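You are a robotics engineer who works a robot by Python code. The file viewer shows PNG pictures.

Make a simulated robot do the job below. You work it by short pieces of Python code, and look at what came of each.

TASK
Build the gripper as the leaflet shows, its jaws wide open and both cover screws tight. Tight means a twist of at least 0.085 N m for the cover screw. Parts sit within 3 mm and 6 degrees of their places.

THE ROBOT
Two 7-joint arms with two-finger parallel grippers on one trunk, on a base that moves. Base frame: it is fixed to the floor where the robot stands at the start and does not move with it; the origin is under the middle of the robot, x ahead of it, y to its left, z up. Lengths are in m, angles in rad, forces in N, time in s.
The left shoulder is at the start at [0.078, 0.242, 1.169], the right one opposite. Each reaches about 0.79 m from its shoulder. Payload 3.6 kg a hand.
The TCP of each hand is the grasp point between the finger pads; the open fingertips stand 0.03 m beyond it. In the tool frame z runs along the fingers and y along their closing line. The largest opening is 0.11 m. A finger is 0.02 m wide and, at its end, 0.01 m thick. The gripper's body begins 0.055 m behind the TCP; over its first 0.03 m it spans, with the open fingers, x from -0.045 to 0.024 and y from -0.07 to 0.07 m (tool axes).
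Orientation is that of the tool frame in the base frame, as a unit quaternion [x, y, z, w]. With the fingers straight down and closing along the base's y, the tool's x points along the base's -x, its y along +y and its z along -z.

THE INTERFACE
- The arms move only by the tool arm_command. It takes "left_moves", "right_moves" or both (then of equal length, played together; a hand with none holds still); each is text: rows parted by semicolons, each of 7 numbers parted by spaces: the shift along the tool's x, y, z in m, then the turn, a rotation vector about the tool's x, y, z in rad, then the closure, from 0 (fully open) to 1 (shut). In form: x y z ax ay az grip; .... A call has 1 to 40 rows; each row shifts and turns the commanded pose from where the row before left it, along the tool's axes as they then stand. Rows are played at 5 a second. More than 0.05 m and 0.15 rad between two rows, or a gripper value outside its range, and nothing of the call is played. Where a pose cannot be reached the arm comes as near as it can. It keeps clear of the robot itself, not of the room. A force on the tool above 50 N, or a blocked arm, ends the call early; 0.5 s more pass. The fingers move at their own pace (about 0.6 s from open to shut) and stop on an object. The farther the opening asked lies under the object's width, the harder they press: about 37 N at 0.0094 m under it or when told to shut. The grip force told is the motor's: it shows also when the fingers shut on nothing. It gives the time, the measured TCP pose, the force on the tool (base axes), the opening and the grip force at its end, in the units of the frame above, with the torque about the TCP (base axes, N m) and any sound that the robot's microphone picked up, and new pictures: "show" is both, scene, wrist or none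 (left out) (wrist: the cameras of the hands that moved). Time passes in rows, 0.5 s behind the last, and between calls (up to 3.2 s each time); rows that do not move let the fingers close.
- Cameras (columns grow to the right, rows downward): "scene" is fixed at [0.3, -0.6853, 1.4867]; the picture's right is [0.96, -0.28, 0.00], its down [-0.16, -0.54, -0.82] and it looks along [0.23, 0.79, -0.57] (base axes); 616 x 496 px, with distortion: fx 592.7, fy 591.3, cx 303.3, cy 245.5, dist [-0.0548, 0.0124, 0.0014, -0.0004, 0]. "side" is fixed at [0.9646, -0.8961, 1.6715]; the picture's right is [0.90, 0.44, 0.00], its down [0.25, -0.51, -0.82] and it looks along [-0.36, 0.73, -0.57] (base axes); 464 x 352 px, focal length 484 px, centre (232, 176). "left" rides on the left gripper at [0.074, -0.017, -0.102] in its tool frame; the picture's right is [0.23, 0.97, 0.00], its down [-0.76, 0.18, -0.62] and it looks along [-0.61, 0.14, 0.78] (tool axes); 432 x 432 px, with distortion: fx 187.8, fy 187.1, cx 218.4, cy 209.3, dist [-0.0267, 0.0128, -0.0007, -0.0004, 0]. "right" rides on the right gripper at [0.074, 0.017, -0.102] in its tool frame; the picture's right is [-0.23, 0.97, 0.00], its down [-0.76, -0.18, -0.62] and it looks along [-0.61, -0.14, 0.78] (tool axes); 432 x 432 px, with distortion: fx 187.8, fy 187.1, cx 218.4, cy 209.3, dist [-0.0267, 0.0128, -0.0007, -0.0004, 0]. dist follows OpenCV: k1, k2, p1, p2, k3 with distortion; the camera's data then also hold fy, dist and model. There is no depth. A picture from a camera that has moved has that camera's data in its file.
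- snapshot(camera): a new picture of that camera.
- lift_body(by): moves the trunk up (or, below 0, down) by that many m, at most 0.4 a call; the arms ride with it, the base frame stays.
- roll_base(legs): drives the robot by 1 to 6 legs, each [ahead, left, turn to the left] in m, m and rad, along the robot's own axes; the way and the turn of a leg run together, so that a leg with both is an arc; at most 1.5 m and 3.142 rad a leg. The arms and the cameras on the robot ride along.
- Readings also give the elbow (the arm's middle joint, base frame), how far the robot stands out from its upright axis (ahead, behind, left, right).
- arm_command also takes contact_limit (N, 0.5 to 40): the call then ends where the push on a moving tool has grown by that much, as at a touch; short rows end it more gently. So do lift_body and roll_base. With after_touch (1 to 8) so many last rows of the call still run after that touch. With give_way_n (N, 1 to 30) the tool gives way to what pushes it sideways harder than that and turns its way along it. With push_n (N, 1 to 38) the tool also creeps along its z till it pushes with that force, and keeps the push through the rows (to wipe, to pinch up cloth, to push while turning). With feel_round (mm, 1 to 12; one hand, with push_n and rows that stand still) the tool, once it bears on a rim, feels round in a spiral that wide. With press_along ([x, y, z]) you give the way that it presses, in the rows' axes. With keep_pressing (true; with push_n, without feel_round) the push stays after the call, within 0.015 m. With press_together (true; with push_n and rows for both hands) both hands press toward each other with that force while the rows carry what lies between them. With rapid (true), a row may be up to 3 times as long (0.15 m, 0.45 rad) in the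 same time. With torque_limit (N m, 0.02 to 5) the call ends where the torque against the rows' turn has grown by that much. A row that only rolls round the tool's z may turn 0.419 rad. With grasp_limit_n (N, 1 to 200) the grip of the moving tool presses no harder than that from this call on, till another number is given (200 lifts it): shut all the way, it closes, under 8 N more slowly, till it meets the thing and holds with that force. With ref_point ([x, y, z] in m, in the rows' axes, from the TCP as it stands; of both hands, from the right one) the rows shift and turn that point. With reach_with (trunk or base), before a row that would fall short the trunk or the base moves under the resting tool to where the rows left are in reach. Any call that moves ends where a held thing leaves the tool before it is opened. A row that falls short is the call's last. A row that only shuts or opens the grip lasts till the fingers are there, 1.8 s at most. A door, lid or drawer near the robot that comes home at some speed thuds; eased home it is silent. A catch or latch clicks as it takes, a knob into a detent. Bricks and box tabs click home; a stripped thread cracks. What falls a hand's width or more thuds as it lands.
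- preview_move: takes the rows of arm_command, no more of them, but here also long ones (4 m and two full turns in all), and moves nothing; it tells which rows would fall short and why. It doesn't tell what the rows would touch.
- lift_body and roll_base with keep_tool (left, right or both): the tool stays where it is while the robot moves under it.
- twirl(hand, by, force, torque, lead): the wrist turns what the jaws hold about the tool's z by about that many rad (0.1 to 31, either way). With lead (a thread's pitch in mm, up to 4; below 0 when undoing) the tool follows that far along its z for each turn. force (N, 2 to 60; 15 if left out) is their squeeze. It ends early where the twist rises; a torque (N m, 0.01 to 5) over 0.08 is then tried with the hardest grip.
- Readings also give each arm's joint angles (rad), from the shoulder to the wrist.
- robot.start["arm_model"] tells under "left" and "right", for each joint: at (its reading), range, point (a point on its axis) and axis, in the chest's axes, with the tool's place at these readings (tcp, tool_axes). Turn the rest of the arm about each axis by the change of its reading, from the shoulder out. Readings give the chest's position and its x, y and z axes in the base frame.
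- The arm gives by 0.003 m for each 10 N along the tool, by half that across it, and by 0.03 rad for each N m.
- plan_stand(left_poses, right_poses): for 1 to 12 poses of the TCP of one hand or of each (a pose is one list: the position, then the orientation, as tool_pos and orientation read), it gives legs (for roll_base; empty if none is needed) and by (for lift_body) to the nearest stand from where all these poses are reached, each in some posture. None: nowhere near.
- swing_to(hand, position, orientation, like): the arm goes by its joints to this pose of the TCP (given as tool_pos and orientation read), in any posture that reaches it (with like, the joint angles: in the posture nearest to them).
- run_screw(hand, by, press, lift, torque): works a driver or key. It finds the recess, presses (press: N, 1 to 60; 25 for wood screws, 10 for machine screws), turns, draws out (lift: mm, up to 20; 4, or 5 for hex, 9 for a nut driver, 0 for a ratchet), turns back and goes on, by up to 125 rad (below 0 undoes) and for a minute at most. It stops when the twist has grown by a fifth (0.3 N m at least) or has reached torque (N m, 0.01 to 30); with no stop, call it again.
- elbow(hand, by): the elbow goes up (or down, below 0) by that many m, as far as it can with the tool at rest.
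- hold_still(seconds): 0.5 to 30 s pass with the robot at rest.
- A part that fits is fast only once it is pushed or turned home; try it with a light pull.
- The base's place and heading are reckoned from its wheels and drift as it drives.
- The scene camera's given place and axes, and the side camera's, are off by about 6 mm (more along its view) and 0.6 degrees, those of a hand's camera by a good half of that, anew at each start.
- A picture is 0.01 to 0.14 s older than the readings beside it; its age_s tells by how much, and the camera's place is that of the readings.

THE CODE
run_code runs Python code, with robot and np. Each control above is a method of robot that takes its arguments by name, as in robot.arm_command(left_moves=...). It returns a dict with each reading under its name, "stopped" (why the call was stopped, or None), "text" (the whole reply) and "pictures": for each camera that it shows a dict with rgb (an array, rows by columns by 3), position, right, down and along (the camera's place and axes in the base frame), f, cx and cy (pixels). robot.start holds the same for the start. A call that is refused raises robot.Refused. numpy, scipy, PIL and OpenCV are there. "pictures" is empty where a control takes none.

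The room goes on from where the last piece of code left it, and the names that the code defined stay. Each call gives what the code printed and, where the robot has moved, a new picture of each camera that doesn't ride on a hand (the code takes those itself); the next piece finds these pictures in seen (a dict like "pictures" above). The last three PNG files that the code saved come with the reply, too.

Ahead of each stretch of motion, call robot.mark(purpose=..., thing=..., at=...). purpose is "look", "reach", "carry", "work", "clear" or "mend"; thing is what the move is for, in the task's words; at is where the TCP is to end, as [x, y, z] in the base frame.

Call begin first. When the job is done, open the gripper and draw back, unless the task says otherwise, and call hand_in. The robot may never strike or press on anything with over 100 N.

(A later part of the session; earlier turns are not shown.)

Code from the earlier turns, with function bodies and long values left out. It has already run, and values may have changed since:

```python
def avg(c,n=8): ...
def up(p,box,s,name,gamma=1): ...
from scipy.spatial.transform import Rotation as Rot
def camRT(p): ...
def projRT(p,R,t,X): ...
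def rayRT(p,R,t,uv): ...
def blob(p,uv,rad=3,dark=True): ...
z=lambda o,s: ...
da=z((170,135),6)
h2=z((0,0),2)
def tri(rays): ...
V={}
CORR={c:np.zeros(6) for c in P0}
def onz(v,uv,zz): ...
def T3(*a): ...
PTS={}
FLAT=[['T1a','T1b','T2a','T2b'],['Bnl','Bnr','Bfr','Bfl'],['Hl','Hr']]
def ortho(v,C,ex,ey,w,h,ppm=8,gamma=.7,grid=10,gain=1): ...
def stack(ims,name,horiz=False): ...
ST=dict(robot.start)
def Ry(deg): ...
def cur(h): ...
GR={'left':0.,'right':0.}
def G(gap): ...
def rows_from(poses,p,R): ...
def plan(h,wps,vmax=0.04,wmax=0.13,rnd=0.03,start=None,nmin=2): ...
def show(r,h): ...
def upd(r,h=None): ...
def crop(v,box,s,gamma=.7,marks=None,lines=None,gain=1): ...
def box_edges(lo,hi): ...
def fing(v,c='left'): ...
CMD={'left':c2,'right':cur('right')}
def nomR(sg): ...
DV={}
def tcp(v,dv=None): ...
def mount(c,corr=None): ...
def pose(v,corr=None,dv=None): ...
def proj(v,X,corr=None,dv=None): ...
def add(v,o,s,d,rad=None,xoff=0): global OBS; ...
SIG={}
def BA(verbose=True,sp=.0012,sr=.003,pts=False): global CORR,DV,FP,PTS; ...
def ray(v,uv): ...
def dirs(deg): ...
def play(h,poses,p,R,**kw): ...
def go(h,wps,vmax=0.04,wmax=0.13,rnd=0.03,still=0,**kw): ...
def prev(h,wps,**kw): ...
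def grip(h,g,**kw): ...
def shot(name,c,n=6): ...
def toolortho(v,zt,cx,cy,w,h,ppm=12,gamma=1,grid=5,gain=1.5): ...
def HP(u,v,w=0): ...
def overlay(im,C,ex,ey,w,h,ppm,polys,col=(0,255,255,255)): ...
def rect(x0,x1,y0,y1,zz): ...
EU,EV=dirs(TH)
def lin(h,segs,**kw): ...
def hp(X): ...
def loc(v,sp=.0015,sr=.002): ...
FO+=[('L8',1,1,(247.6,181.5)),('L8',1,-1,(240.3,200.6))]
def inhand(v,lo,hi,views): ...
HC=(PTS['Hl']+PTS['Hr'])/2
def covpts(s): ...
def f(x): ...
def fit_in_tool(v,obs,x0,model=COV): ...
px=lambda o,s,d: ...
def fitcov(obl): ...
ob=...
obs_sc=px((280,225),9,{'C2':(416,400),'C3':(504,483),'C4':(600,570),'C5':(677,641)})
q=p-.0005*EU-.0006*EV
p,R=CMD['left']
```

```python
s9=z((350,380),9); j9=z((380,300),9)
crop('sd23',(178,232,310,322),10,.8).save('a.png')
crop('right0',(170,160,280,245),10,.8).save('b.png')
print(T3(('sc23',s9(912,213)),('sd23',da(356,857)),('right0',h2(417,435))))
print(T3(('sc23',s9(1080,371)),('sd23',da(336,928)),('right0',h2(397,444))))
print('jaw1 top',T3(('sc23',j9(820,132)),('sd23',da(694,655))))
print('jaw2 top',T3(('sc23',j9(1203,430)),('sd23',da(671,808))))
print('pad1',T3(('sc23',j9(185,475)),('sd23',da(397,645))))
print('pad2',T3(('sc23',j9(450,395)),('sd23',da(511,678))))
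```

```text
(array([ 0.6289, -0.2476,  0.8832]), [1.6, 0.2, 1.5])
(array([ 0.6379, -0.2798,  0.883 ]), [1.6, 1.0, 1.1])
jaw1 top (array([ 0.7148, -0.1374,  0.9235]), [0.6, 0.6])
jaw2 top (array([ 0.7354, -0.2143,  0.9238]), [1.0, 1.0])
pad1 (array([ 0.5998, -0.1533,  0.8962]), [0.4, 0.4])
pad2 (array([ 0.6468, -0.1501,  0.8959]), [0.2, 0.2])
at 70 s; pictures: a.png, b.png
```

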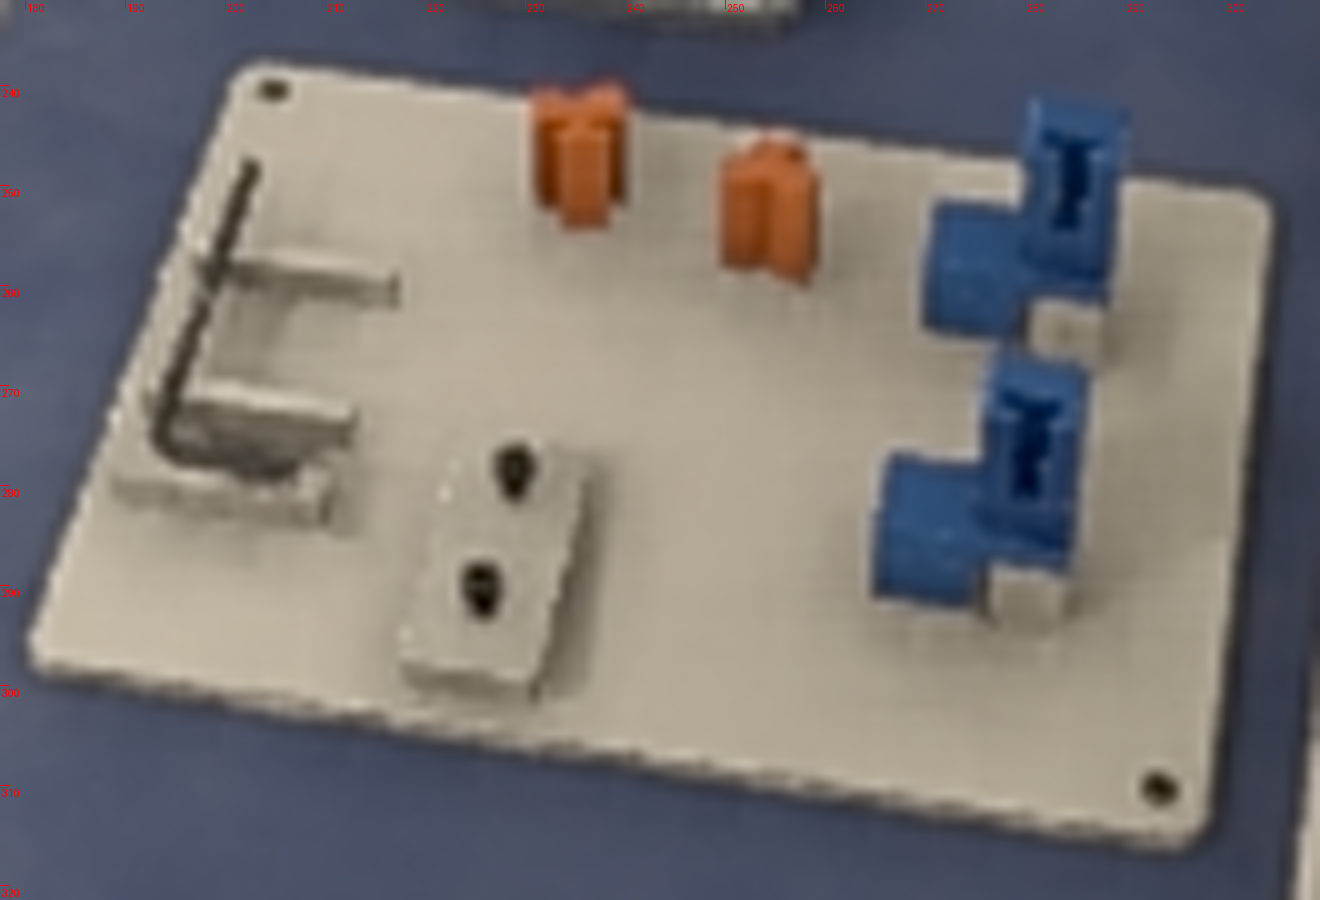

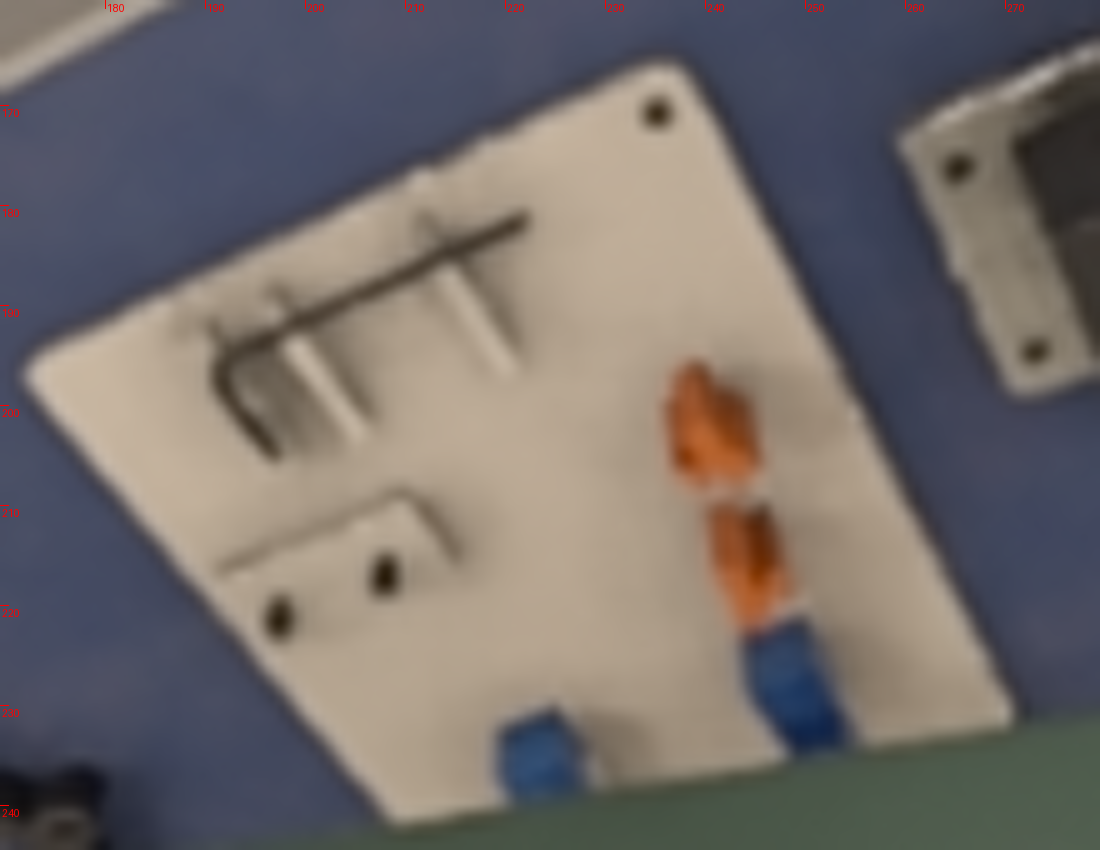

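```python
def PQ(p,yaw): return [*map(float,p),*map(float,Ry(yaw).as_quat())]
poses=[PQ([.629,-.248,.906],15),PQ([.638,-.28,.906],15),PQ(HP(-28,0,37),15),PQ(HP(28,0,37),15),PQ([.715,-.137,.935],15),PQ([.735,-.214,.935],15),PQ([.735,-.214,1.0],15),PQ(HP(-41,0,75),15),PQ(HP(41,0,75),195),PQ(HP(-30,0,130),15),PQ([.6,-.153,.91],15)]
r=robot.plan_stand(right_poses=poses); print(r)
for t in ([.629,-.248,.906],[.638,-.28,.906],[.715,-.137,.935],[.735,-.214,.935],HP(-28,0,37)):
    prev('right',[(t,Ry(15),0)])
print(ST['stands out'],ST['right_joint angles'],[l for l in robot.start['text'].split('\n') if 'allow' in l])
print(onz('scene0',(300,432),.863),onz('scene0',(215,310),.863))
```

```text
{'stopped': None, 'text': 'legs: [[0.15, 0.0, 0.0]]\nby: -0.1', 'legs': [[0.15, 0.0, 0.0]], 'by': -0.1, 'pictures': {}}
12 right hand would fall short: row 9, 10, 11, 12 (row 9: joint 7 at its end (1 is at the shoulder); short by 0.023 m and 0.017 rad; another posture of the arm reaches the last pose; with reach_with the robot looks for a place from which the rows are in reach)
12 right hand would fall short: row 8, 9, 10, 11, 12 (row 8: joint 7 at its end (1 is at the shoulder); short by 0.013 m and 0.017 rad; another posture of the arm reaches the last pose; with reach_with the robot looks for a place from which the rows are in reach)
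13 right hand would fall short: row 8, 9, 10, 11, 12, 13 (row 8: joint 7 at its end (1 is at the shoulder); short by 0.008 m and 0.017 rad; the last pose is in reach with the trunk moved by -0.15 m; with reach_with the robot looks for a place from which the rows are in reach)
13 right hand would fall short: row 7, 8, 9, 10, 11, 12, 13 (row 7: joint 7 at its end (1 is at the shoulder); short by 0.007 m and 0.0 rad; the last pose is in reach with the trunk moved by -0.2 m; with reach_with the robot looks for a place from which the rows are in reach)
11 every row is in reach
[0.511, 0.276, 0.534, 0.493] [2.367, 0.737, -1.644, 2.032, -1.691, 2.066, -2.531] []
[ 0.4354 -0.2175  0.863 ] [0.3723 0.0504 0.863 ]
at 70 s; pictures: scene, side
```

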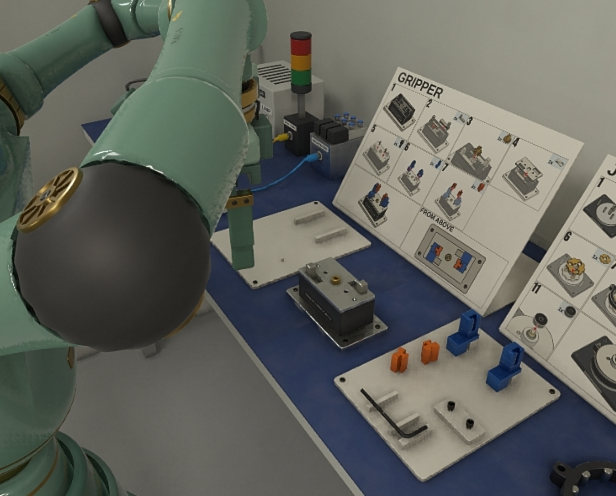

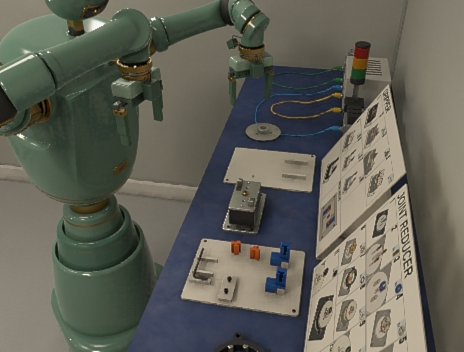

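```python
def prevl(h,tg):
    p,R=CMD[h]; poses=[(np.array(a,float),Ry(y),GR[h]) for a,y in tg]
    try: print(robot.preview_move(**{h+'_moves':rows_from(poses,p,R)})['text'])
    except Exception as e: print('ERR',e)
for t in ([.638,-.28,.906],[.735,-.214,.935],[.735,-.214,1.0],[.76,-.214,1.0],[.78,-.214,1.0]):
    for y in(-75,-255):
        print(t,y,end=' '); prevl('right',[([.5,-.2,1.05],-75),([.5,-.2,1.05],(y-75)/2),(t,y)])
AM=robot.start['arm_model']
def FK(h,j,cp,cA):
    m=AM[h]; R=np.eye(3); t=np.zeros(3); pts=[]
    for i in range(7):
        a=np.array(m['axis'][i]);a/=np.linalg.norm(a); c=np.array(m['point'][i]); pts.append(R@c+t)
        Ri=Rot.from_rotvec(a*(j[i]-m['at'][i])).as_matrix()
        t=R@(c-Ri@c)+t; R=R@Ri
    A=np.array(cA).T
    return cp+A@(R@np.array(m['tcp'])+t),A@R@np.array(m['tool_axes']).T,[cp+A@p for p in pts]
f=FK('right',ST['right_joint angles'],np.array(ST['chest position']),ST['chest axes']); print(f[0],np.array(f[2]))
```

```text
[0.638, -0.28, 0.906] -75 every row is in reach
[0.638, -0.28, 0.906] -255 every row is in reach
[0.735, -0.214, 0.935] -75 right hand would fall short: row 3 (row 3: the arm is stretched; short by 0.061 m and 0.0 rad; the last pose is in reach with the trunk moved by -0.2 m; with reach_with the robot looks for a place from which the rows are in reach)
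[0.735, -0.214, 0.935] -255 right hand would fall short: row 3 (row 3: the arm is stretched; short by 0.061 m and 0.349 rad; the last pose is in reach with the trunk moved by -0.2 m; with reach_with the robot looks for a place from which the rows are in reach)
[0.735, -0.214, 1.0] -75 right hand would fall short: row 3 (row 3: the arm is stretched; short by 0.059 m and 0.0 rad; no clear posture reaches the last pose from here; it does with the base 0.1 m ahead and 0.0 to the left; with reach_with the robot looks for a place from which the rows are in reach)
[0.735, -0.214, 1.0] -255 right hand would fall short: row 3 (row 3: the arm is stretched; short by 0.057 m and 0.349 rad; no clear posture reaches the last pose from here; it does with the base 0.1 m ahead and 0.0 to the left; with reach_with the robot looks for a place from which the rows are in reach)
[0.76, -0.214, 1.0] -75 right hand would fall short: row 3 (row 3: the arm is stretched; short by 0.083 m and 0.0 rad; no clear posture reaches the last pose from here; it does with the base 0.1 m ahead and 0.0 to the left and the trunk moved by -0.15; with reach_with the robot looks for a place from which the rows are in reach)
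[0.76, -0.214, 1.0] -255 right hand would fall short: row 3 (row 3: the arm is stretched; short by 0.082 m and 0.489 rad; no clear posture reaches the last pose from here; it does with the base 0.1 m ahead and 0.0 to the left and the trunk moved by -0.15; with reach_with the robot looks for a place from which the rows are in reach)
[0.78, -0.214, 1.0] -75 right hand would fall short: row 3 (row 3: the arm is stretched; short by 0.104 m and 0.0 rad; no clear posture reaches the last pose from here; it does with the base 0.2 m ahead and 0.0 to the left; with reach_with the robot looks for a place from which the rows are in reach)
[0.78, -0.214, 1.0] -255 right hand would fall short: row 3 (row 3: the arm is stretched; short by 0.103 m and 0.576 rad; no clear posture reaches the last pose from here; it does with the base 0.2 m ahead and 0.0 to the left; with reach_with the robot looks for a place from which the rows are in reach)
[ 0.3777 -0.1617  1.172 ] [[ 0.0773 -0.1744  1.1686]
 [ 0.0773 -0.2424  1.1686]
 [ 0.1332 -0.3053  1.2096]
 [ 0.2805 -0.4305  1.3152]
 [ 0.3273 -0.35    1.3409]
 [ 0.3776 -0.1619  1.362 ]
 [ 0.3777 -0.1618  1.307 ]]
at 70 s; pictures: scene, side
```

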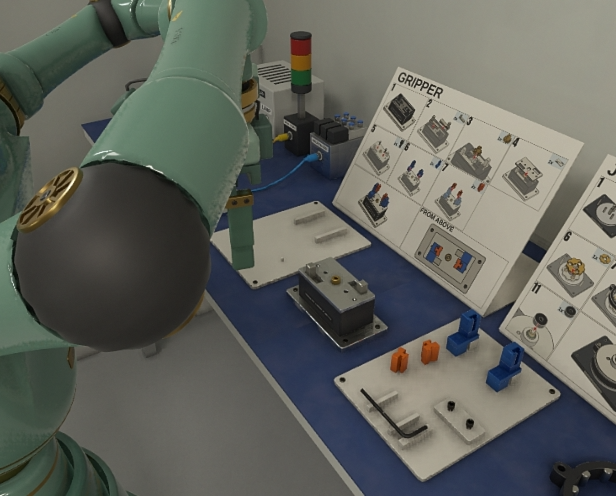

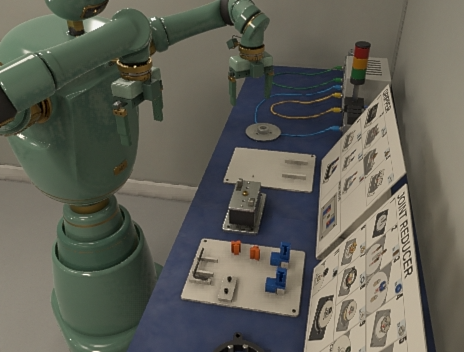

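```python
def ony(v,uv,y):
    t,d=ray(v,uv); return t+d*(y-t[1])/d[1]
for uv in[(139,150),(132,175),(115,200),(117,215),(139,240),(150,280)]: print(uv,ony('sd23',uv,0.0))
e1=onz('sc23',(300,432),.863);e2=onz('sc23',(215,310),.863); print(e1,e2)
print(onz('sc23',(152,352),0),onz('right0',h2(243,325),0),onz('right0',h2(415,58),.05),onz('right0',h2(570,8),.05))
crop('sd23',(0,0,300,352),3,.7).save('a.png'); crop('sc23',(0,280,380,496),3,.7).save('b.png')
```

```text
(139, 150) [0.2307 0.     0.9633]
(132, 175) [0.1923 0.     0.8676]
(115, 200) [0.1094 0.     0.748 ]
(117, 215) [ 0.1059 -0.      0.6863]
(139, 240) [0.179  0.     0.6081]
(150, 280) [0.1986 0.     0.4317]
[ 0.4354 -0.2175  0.863 ] [0.3723 0.0504 0.863 ]
[ 0.2151  0.9086 -0.    ] [ 0.6987 -0.9645  0.    ] [ 0.1684 -0.1695  0.05  ] [0.1708 0.1885 0.05  ]
at 70 s; pictures: a.png, b.png
```

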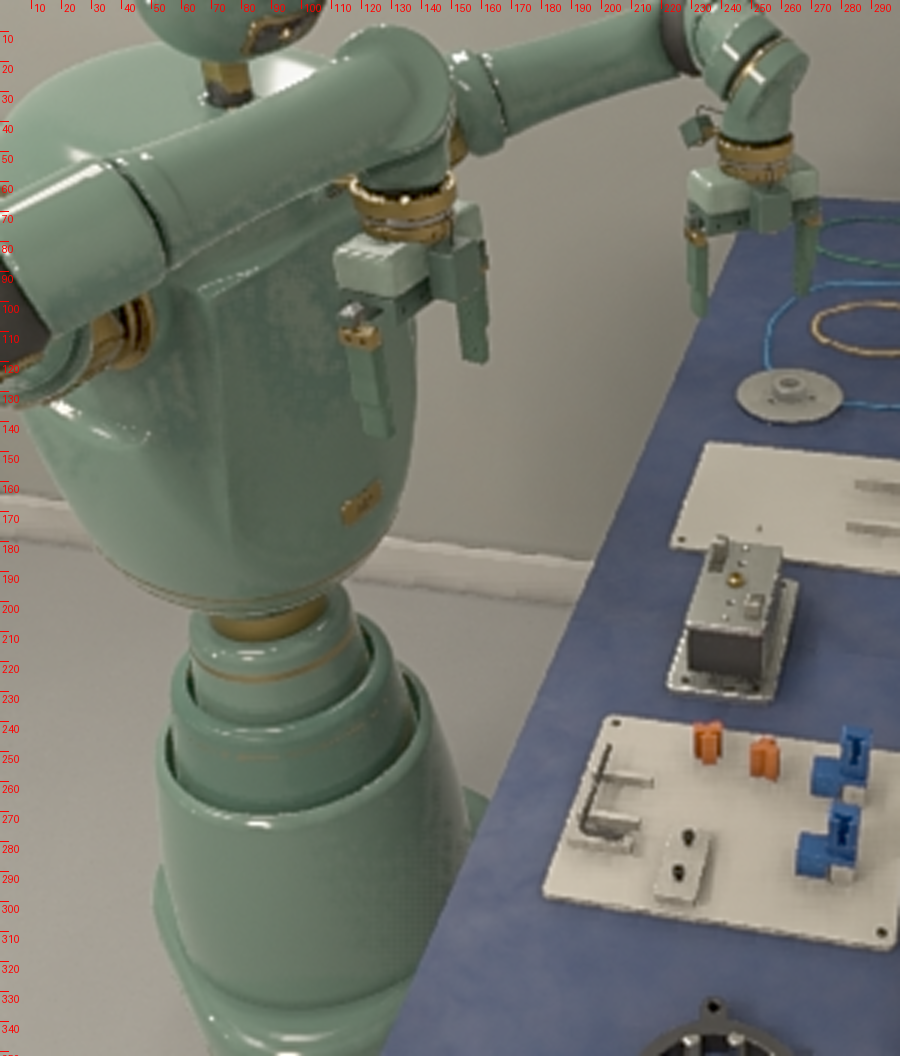

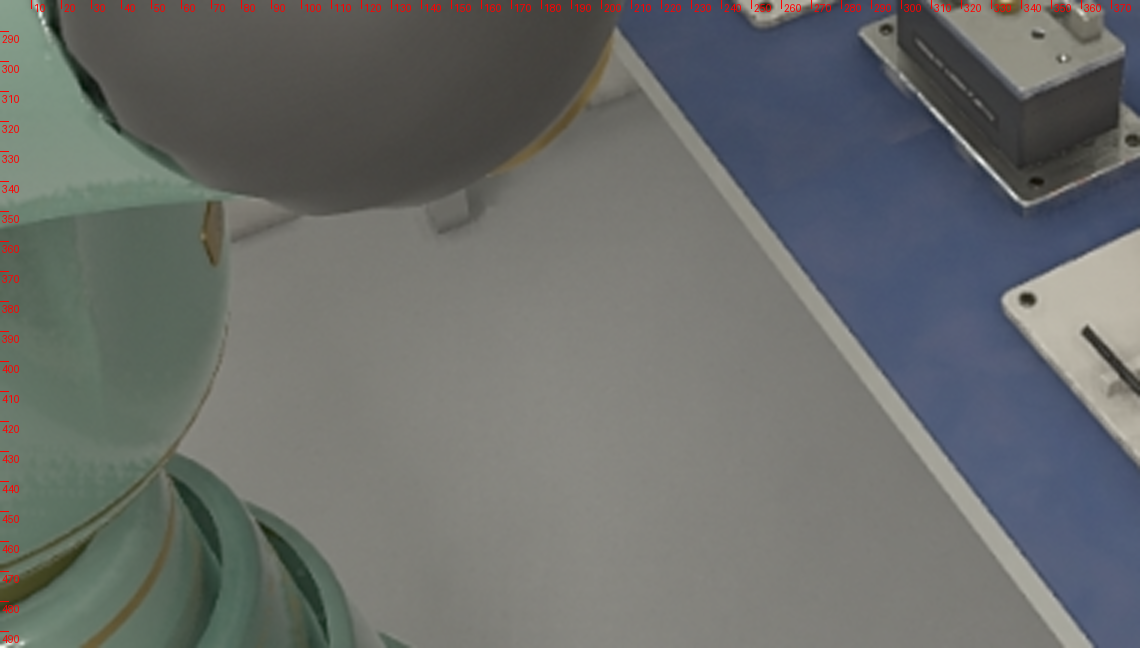

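```python
b0=np.array(ST['robot x, y, heading']); print(b0)
robot.mark(purpose='reach',thing='first cover screw',at=[.629,-.248,.907])
r=robot.roll_base(legs=[[0.11,-0.03,0.0]]); upd(r,'right'); show(r,'left')
b1=np.array(ST['robot x, y, heading']); print(b1,ST['chest position'],ST['right_joint angles'])
def ride(h):
    p,R=CMD[h]; Rz=Rot.from_euler('z',b1[2]-b0[2])
    CMD[h]=(np.r_[b1[:2],0]+Rz.apply(p-np.r_[b0[:2],0]),Rz*R); print(h,CMD[h][0],cur(h)[0])
ride('left');ride('right')
shot('R1','right'); crop('R1',(0,0,432,290),3,.8).save('a.png')
```

```text
[-0.0001  0.0033  0.001 ]
right t 72.0 pos [0.4889, -0.1911, 1.1701] yaw -0.00 zax [-0.004  0.    -1.   ] F [0.1, -0.4, -0.3] T [0.01, 0.0, 0.02] gap 0.11 gf 0.0 stopped: None
left t 72.0 pos [0.5657, 0.209, 1.0821] yaw -39.88 zax [-0.0014 -0.0038 -1.    ] F [-0.8, 0.4, 0.0] T [0.01, 0.02, 0.0] gap 0.0955 gf 0.1 stopped: None
[ 0.1105 -0.0278  0.002 ] [0.169, -0.0296, 1.1711] [2.367, 0.737, -1.644, 2.032, -1.691, 2.066, -2.531]
left [0.5704 0.2094 1.08  ] [0.5657 0.209  1.0821]
right [ 0.4895 -0.1912  1.1711] [ 0.4889 -0.1911  1.1701]
at 72 s; pictures: scene, side, a.png
```

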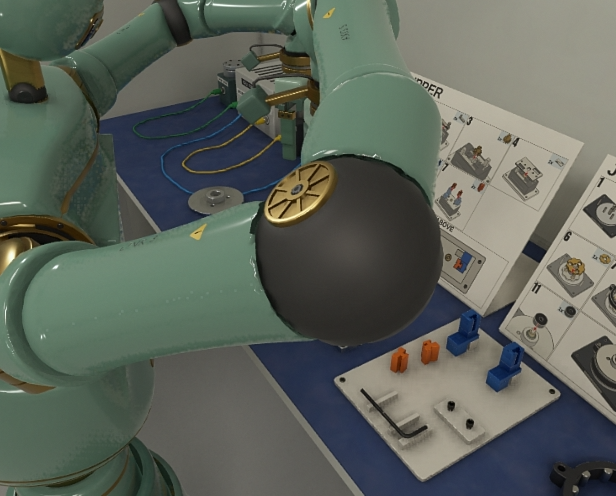

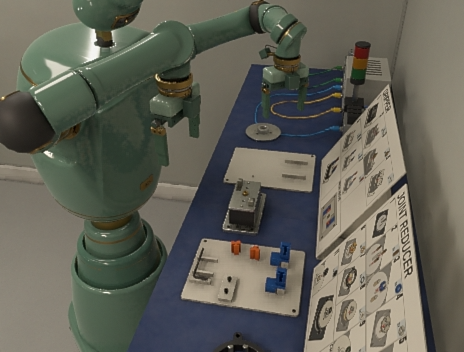

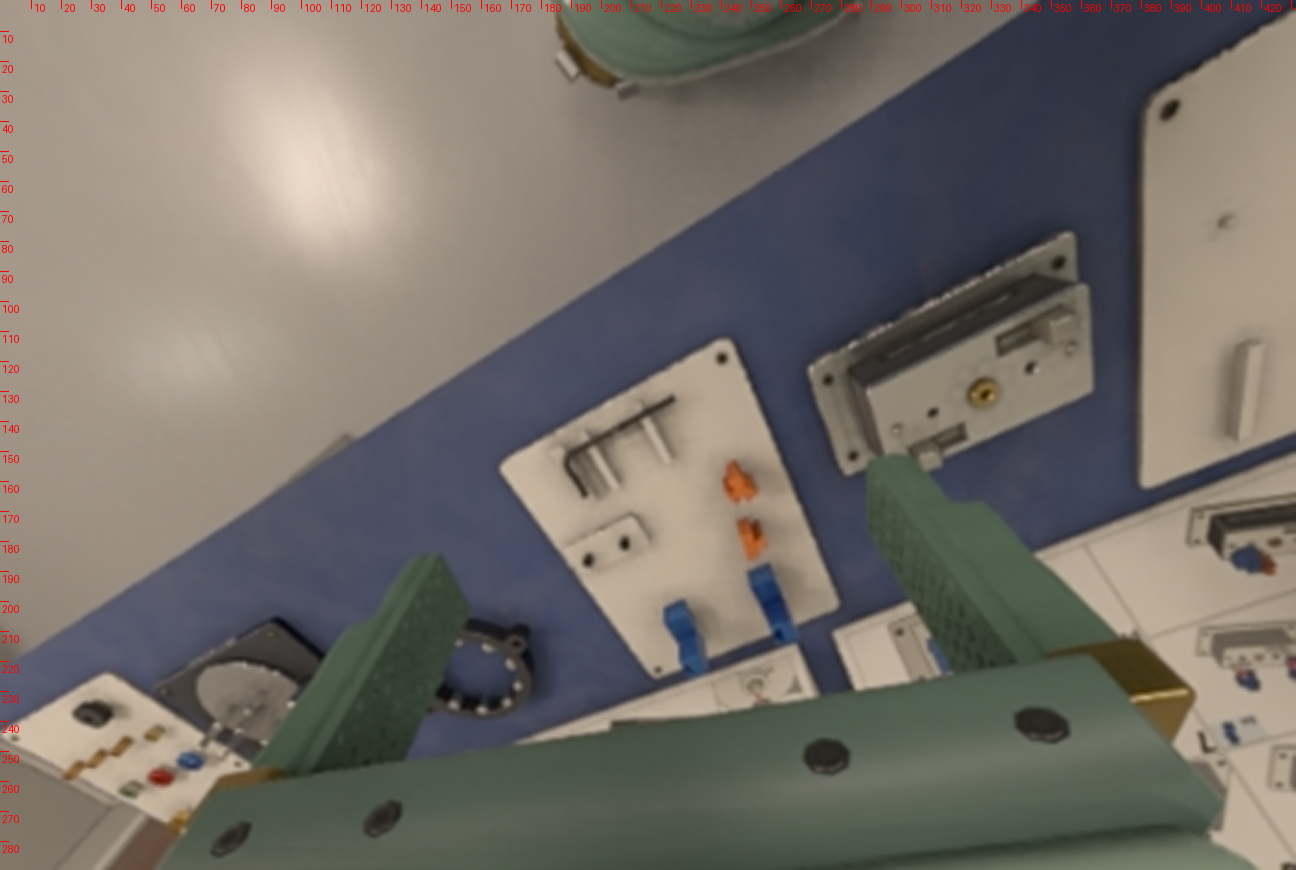

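```python
add('R1',(0,0),3,{'T2a':(721,358),'Bnr':(827,380),'Bfr':(852,456),'Bnl':(1058,263),'T1a':(1170,109),'T2b':(658,670)},2.6)
SIG['R1']=2
stack([crop('R1',(110,170,190,230),8,.6),crop('R1',(275,140,355,200),8,.6)],'a.png',True)
crop('R1',(265,70,375,170),10,.8).save('b.png')
prevl('right',[([.629,-.248,.906],-30),(HP(-28,0,80),20),(HP(-28,0,37),23),(HP(-28,0,37),-52)])
prevl('right',[([.638,-.28,.906],-30),(HP(28,0,80),20),(HP(28,0,37),23),(HP(28,0,37),-52)])
prevl('right',[([.735,-.214,1.0],-75),([.735,-.214,.935],-75),(HP(41,0,110),-165),(HP(41,0,70),-255)])
```

```text
far R1 T2b [1.3955 4.2053]
every row is in reach
every row is in reach
every row is in reach
at 72 s; pictures: scene, side, a.png, b.png
```

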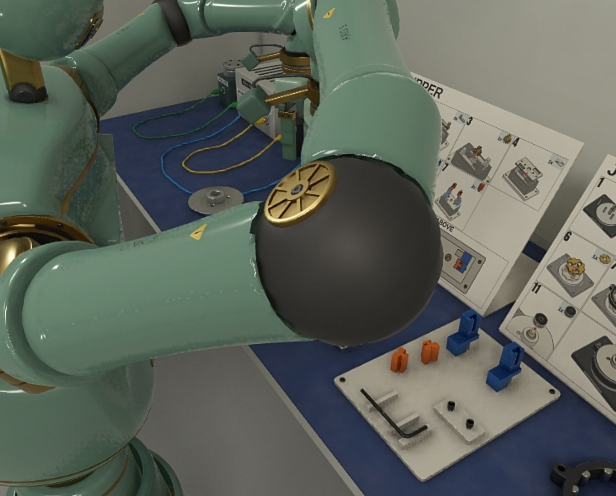

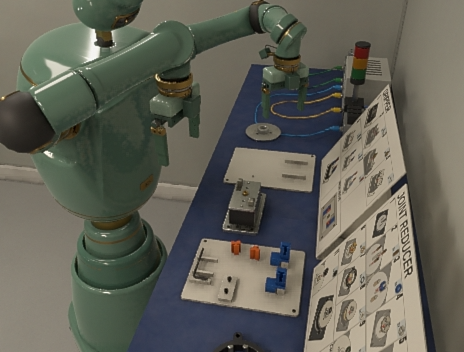

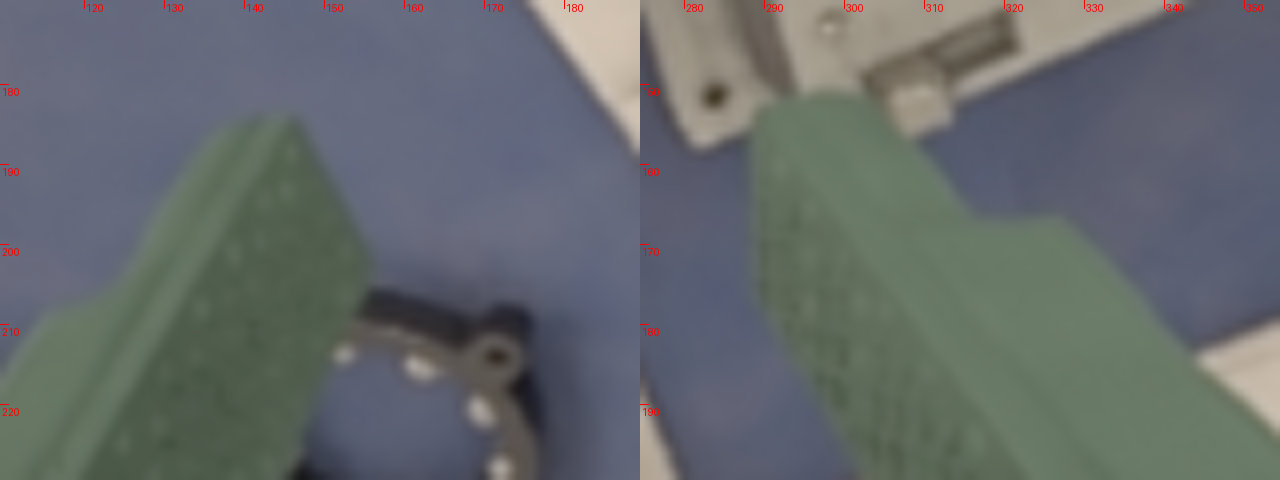

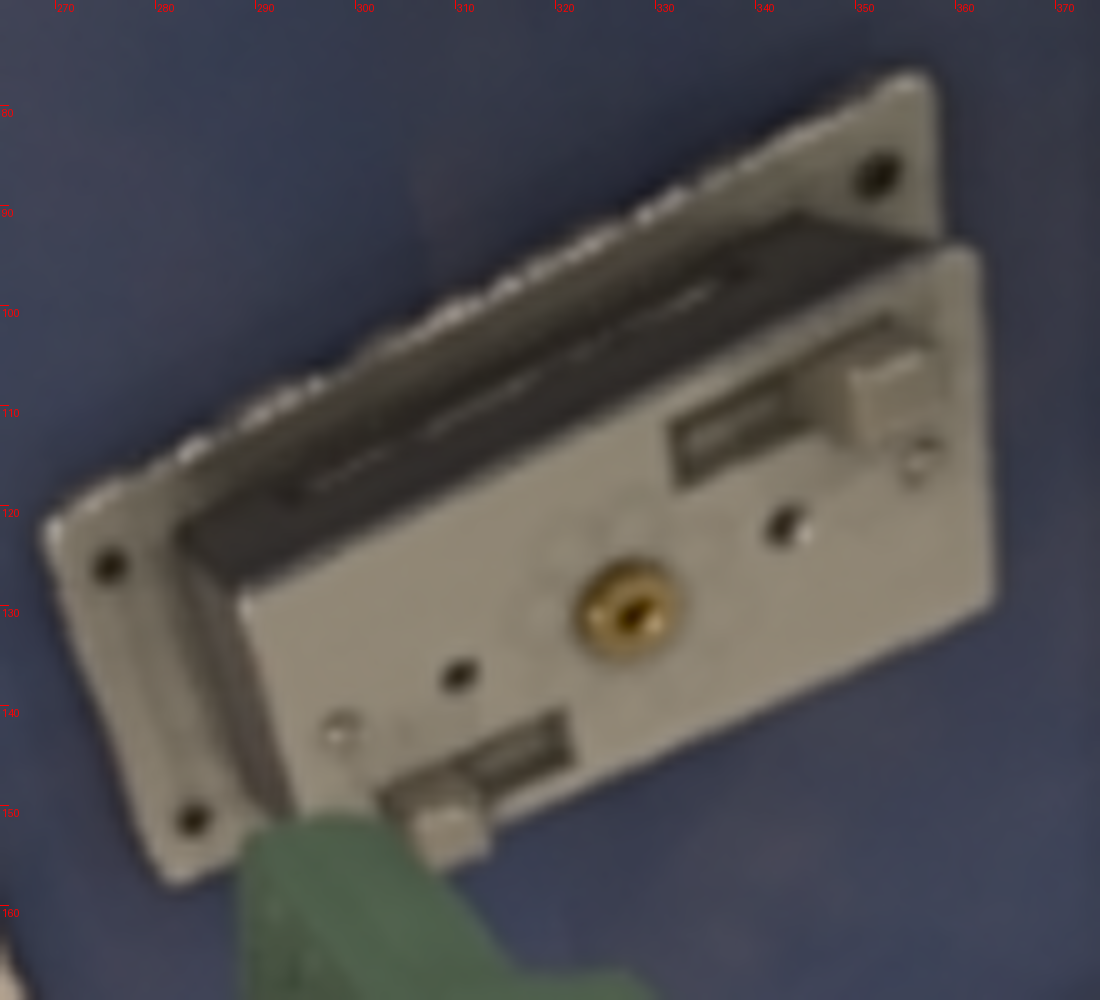

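```python
FO+=[('R1',-1,1,(146.7,184.0)),('R1',-1,-1,(156.3,202.5)),('R1',1,1,(288.3,153.0)),('R1',1,-1,(288.7,176.0))]
add('R1',(265,70),10,{'D2':(791,526),'D4':(462,674),'Hub':(631,613)})
add('sc23',(280,235),9,{'D2':(411,336),'D4':(596,506),'Hub':(503,389)})
add('L22',(100,60),5,{'D2':(624,478),'D4':(543,785),'Hub':(578,680),'Bfl':(869,133),'Bnl':(493,25)}); V['L22']['cmd']=(np.array([*V['L22']['cmd'][0][:2],HC[2]+.030]),V['L22']['cmd'][1])
add('sc23',(350,380),9,{'Sc1':(912,213),'Sc2':(1080,371)})
add('sd23',(178,232),10,{'Sc1':(516,463),'Sc2':(483,580)})
FLAT.append(['D2','D4']); FLAT.append(['Sc1','Sc2'])
BA(False); HC=(PTS['Hl']+PTS['Hr'])/2
print(CORR['right']*1000,DV['R1']*1000,DV['right0']*1000,HC,[(n,hp(PTS[n]).round(1).tolist()) for n in['D2','D4','Hub','Sc1','Sc2']],PTS['Sc1'],PTS['Sc2'])
s1=PTS['Sc1'].copy()
go('right',[([.60,-.235,1.02],Ry(-20),G(.07))]); shot('R2','right')
go('right',[([s1[0],s1[1],.945],Ry(-30),G(.036))],vmax=.025)
lin('right',[([s1[0],s1[1],.935],None,4)]); shot('R3','right')
crop('R2',(0,0,432,290),3,.8).save('a.png');crop('R3',(0,0,432,290),3,.8).save('b.png')
crop('R3',(160,130,280,230),10,.7).save('c.png')
```

```text
[-1.7346  2.1196  0.4466  2.6262 -0.8528  4.2091] [ 0.4359  0.706   0.0035 -2.1286 -1.9342 -0.6068] [ 0.8427 -0.0705 -0.1174 -1.6154 -0.055   0.3262] [ 0.5549 -0.0067  0.9151] [('D2', [-28.9, 0.3, 6.7]), ('D4', [27.4, 0.1, 6.7]), ('Hub', [0.2, 0.3, 13.6]), ('Sc1', [253.2, 9.6, -30.6]), ('Sc2', [287.0, 9.5, -30.5])] [ 0.6297 -0.2488  0.8845] [ 0.6384 -0.2814  0.8846]
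right t 74.2 pos [0.5977, -0.2352, 1.0208] yaw -20.04 zax [-0.0003 -0.002  -1.    ] F [0.7, 0.0, 0.8] T [0.02, 0.01, -0.03] gap 0.0698 gf 0.0 stopped: None
    ["right joints allow a turn about the tool's z of: [5.76, -0.698]"]
   read-cmd [-2.3 -0.2  0.8]
right t 76.3 pos [0.631, -0.2494, 0.9429] yaw -30.13 zax [ 0.0014 -0.0025 -1.    ] F [0.4, 0.1, -0.3] T [-0.04, -0.05, 0.05] gap 0.0357 gf 0.1 stopped: None
    ["right joints allow a turn about the tool's z of: [5.585, -0.873]"]
   read-cmd [ 1.3 -0.6 -2.1]
right t 77.5 pos [0.6302, -0.2489, 0.9347] yaw -30.13 zax [ 0.0014 -0.0025 -1.    ] F [-0.3, -0.1, -0.8] T [-0.04, -0.04, 0.0] gap 0.0357 gf 0.0 stopped: None
    ["right joints allow a turn about the tool's z of: [5.585, -0.873]"]
   read-cmd [ 0.5 -0.1 -0.3]
at 77 s; pictures: scene, side, a.png, b.png, c.png
```

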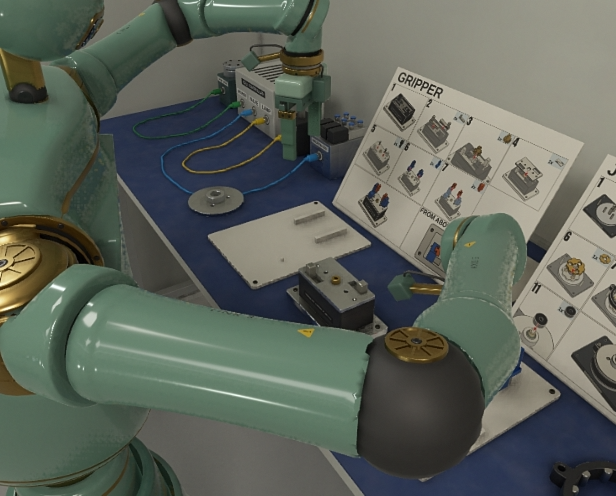

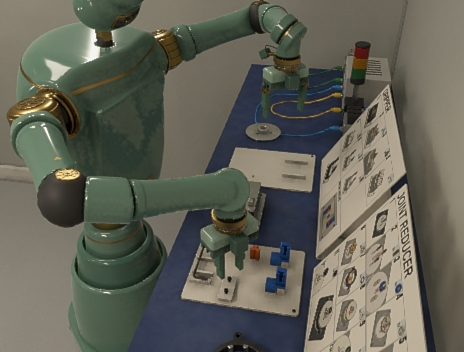

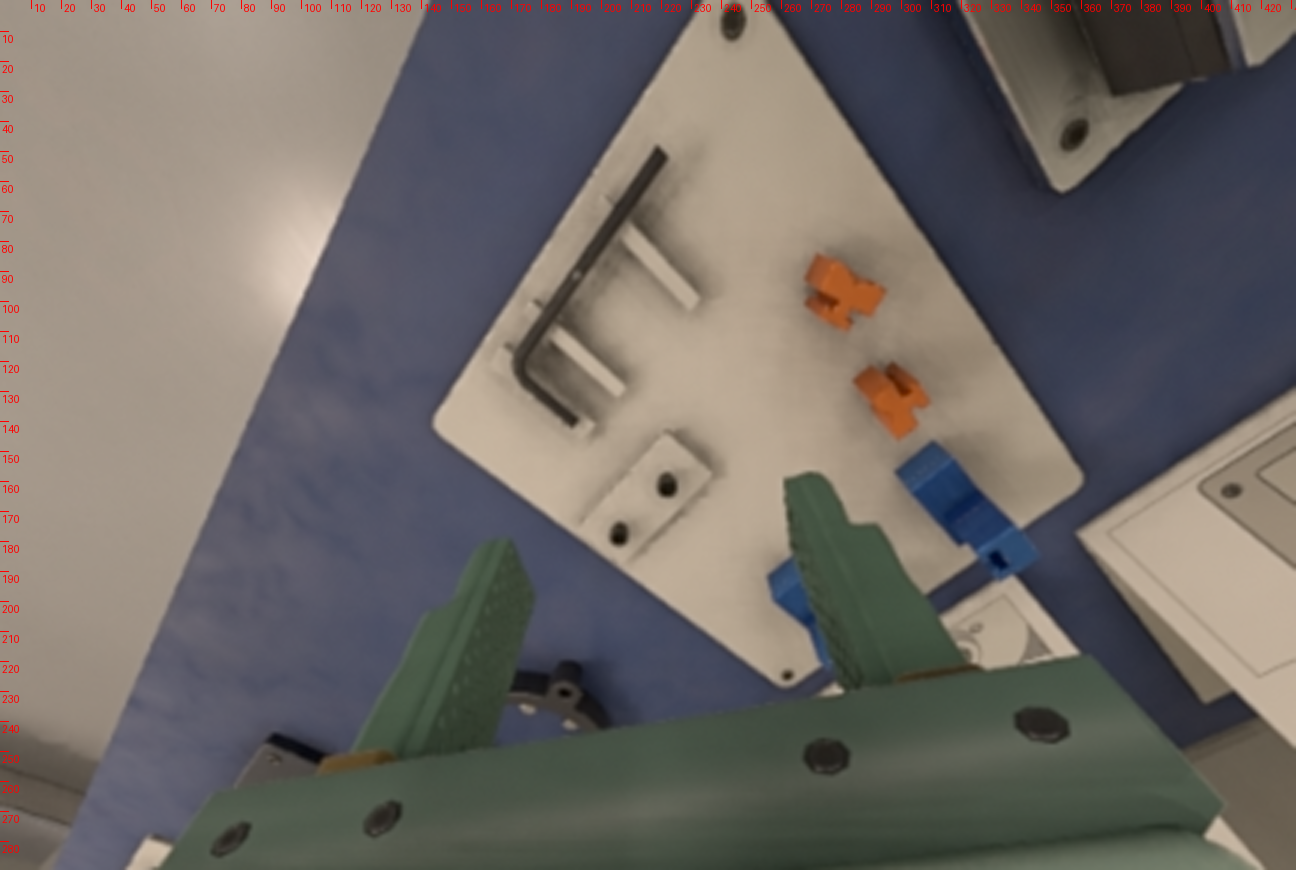

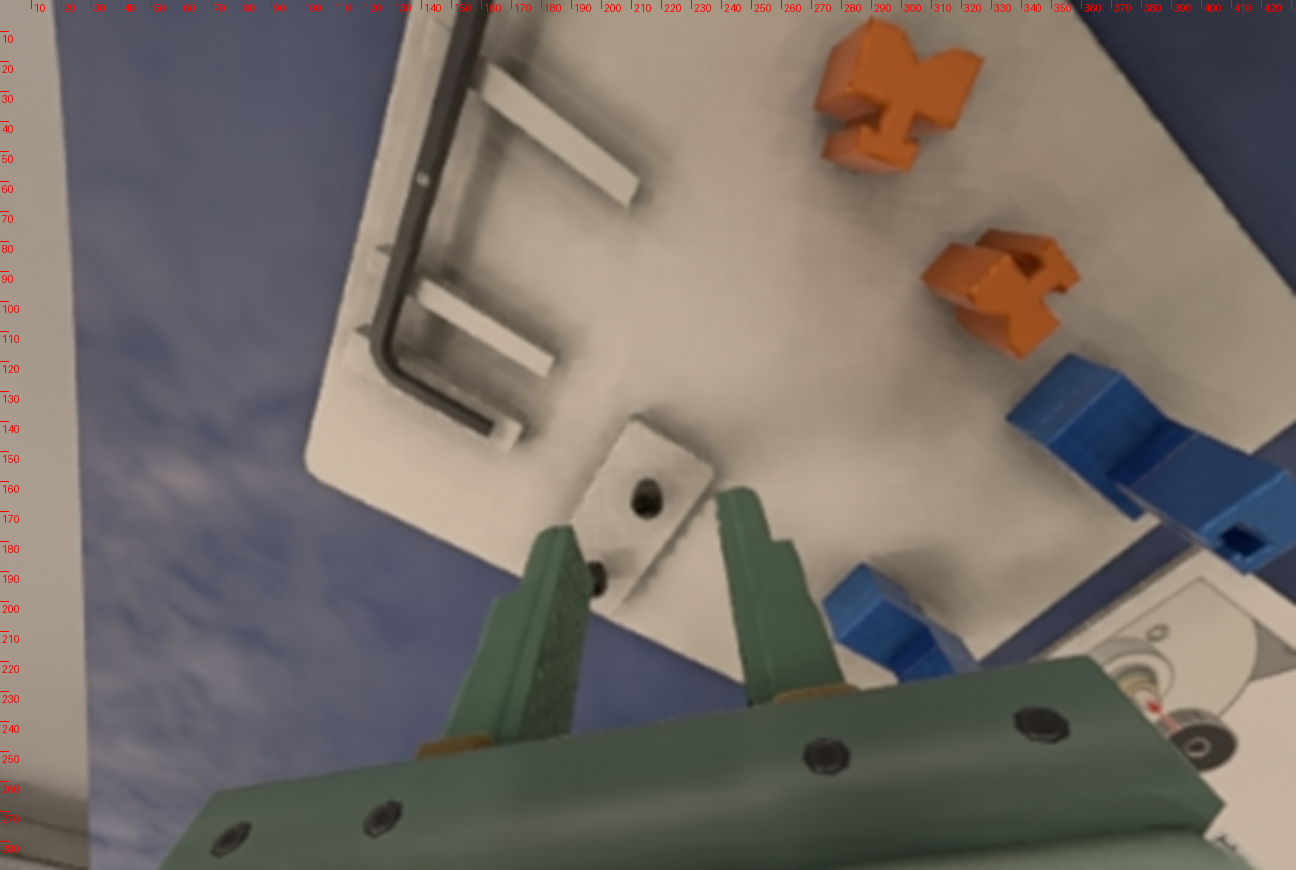

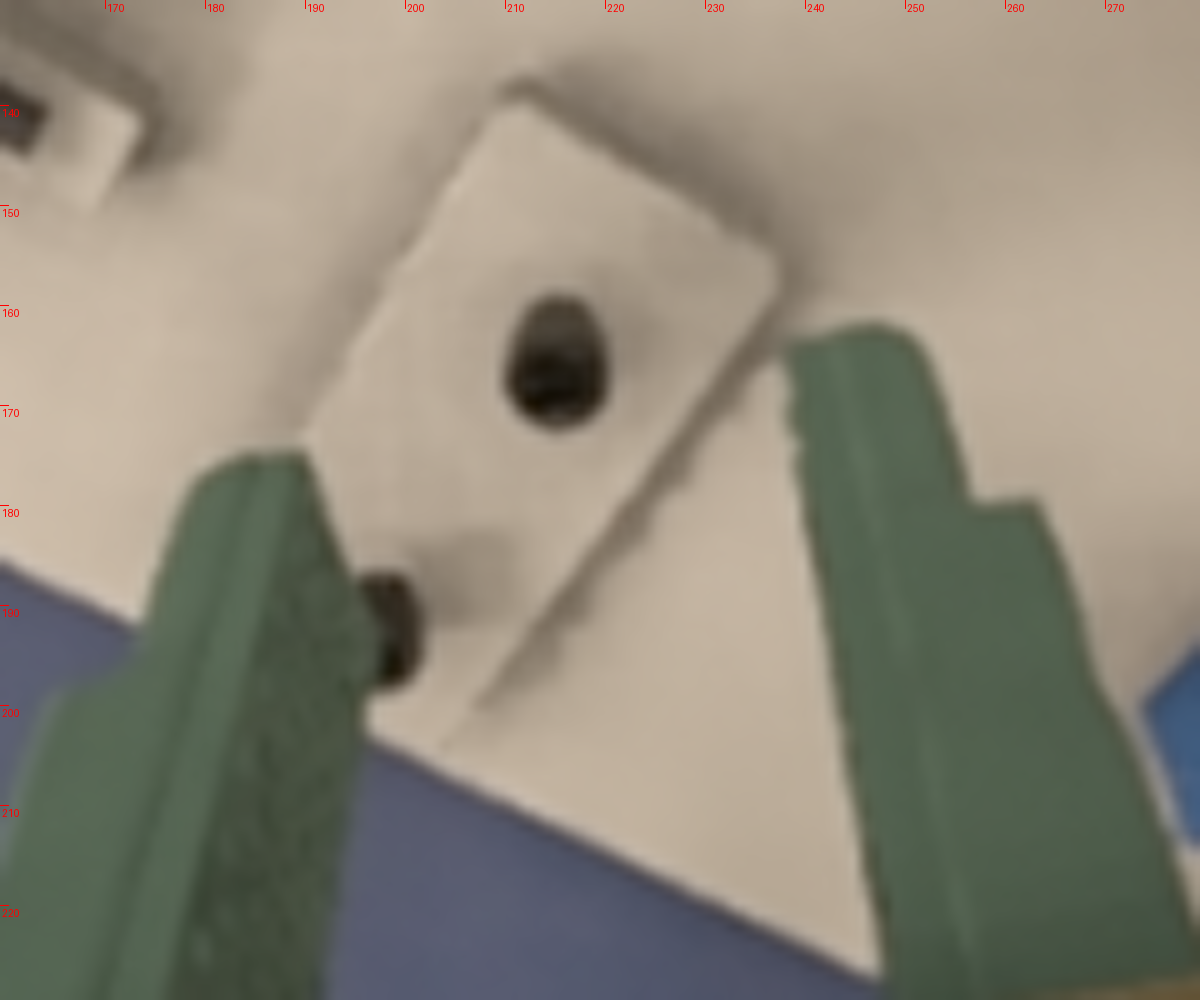

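```python
crop('R2',(150,70,360,240),7,.8).save('a.png')
crop('R3',(260,0,432,200),7,.8).save('b.png')
```

```text
at 77 s; pictures: a.png, b.png
```

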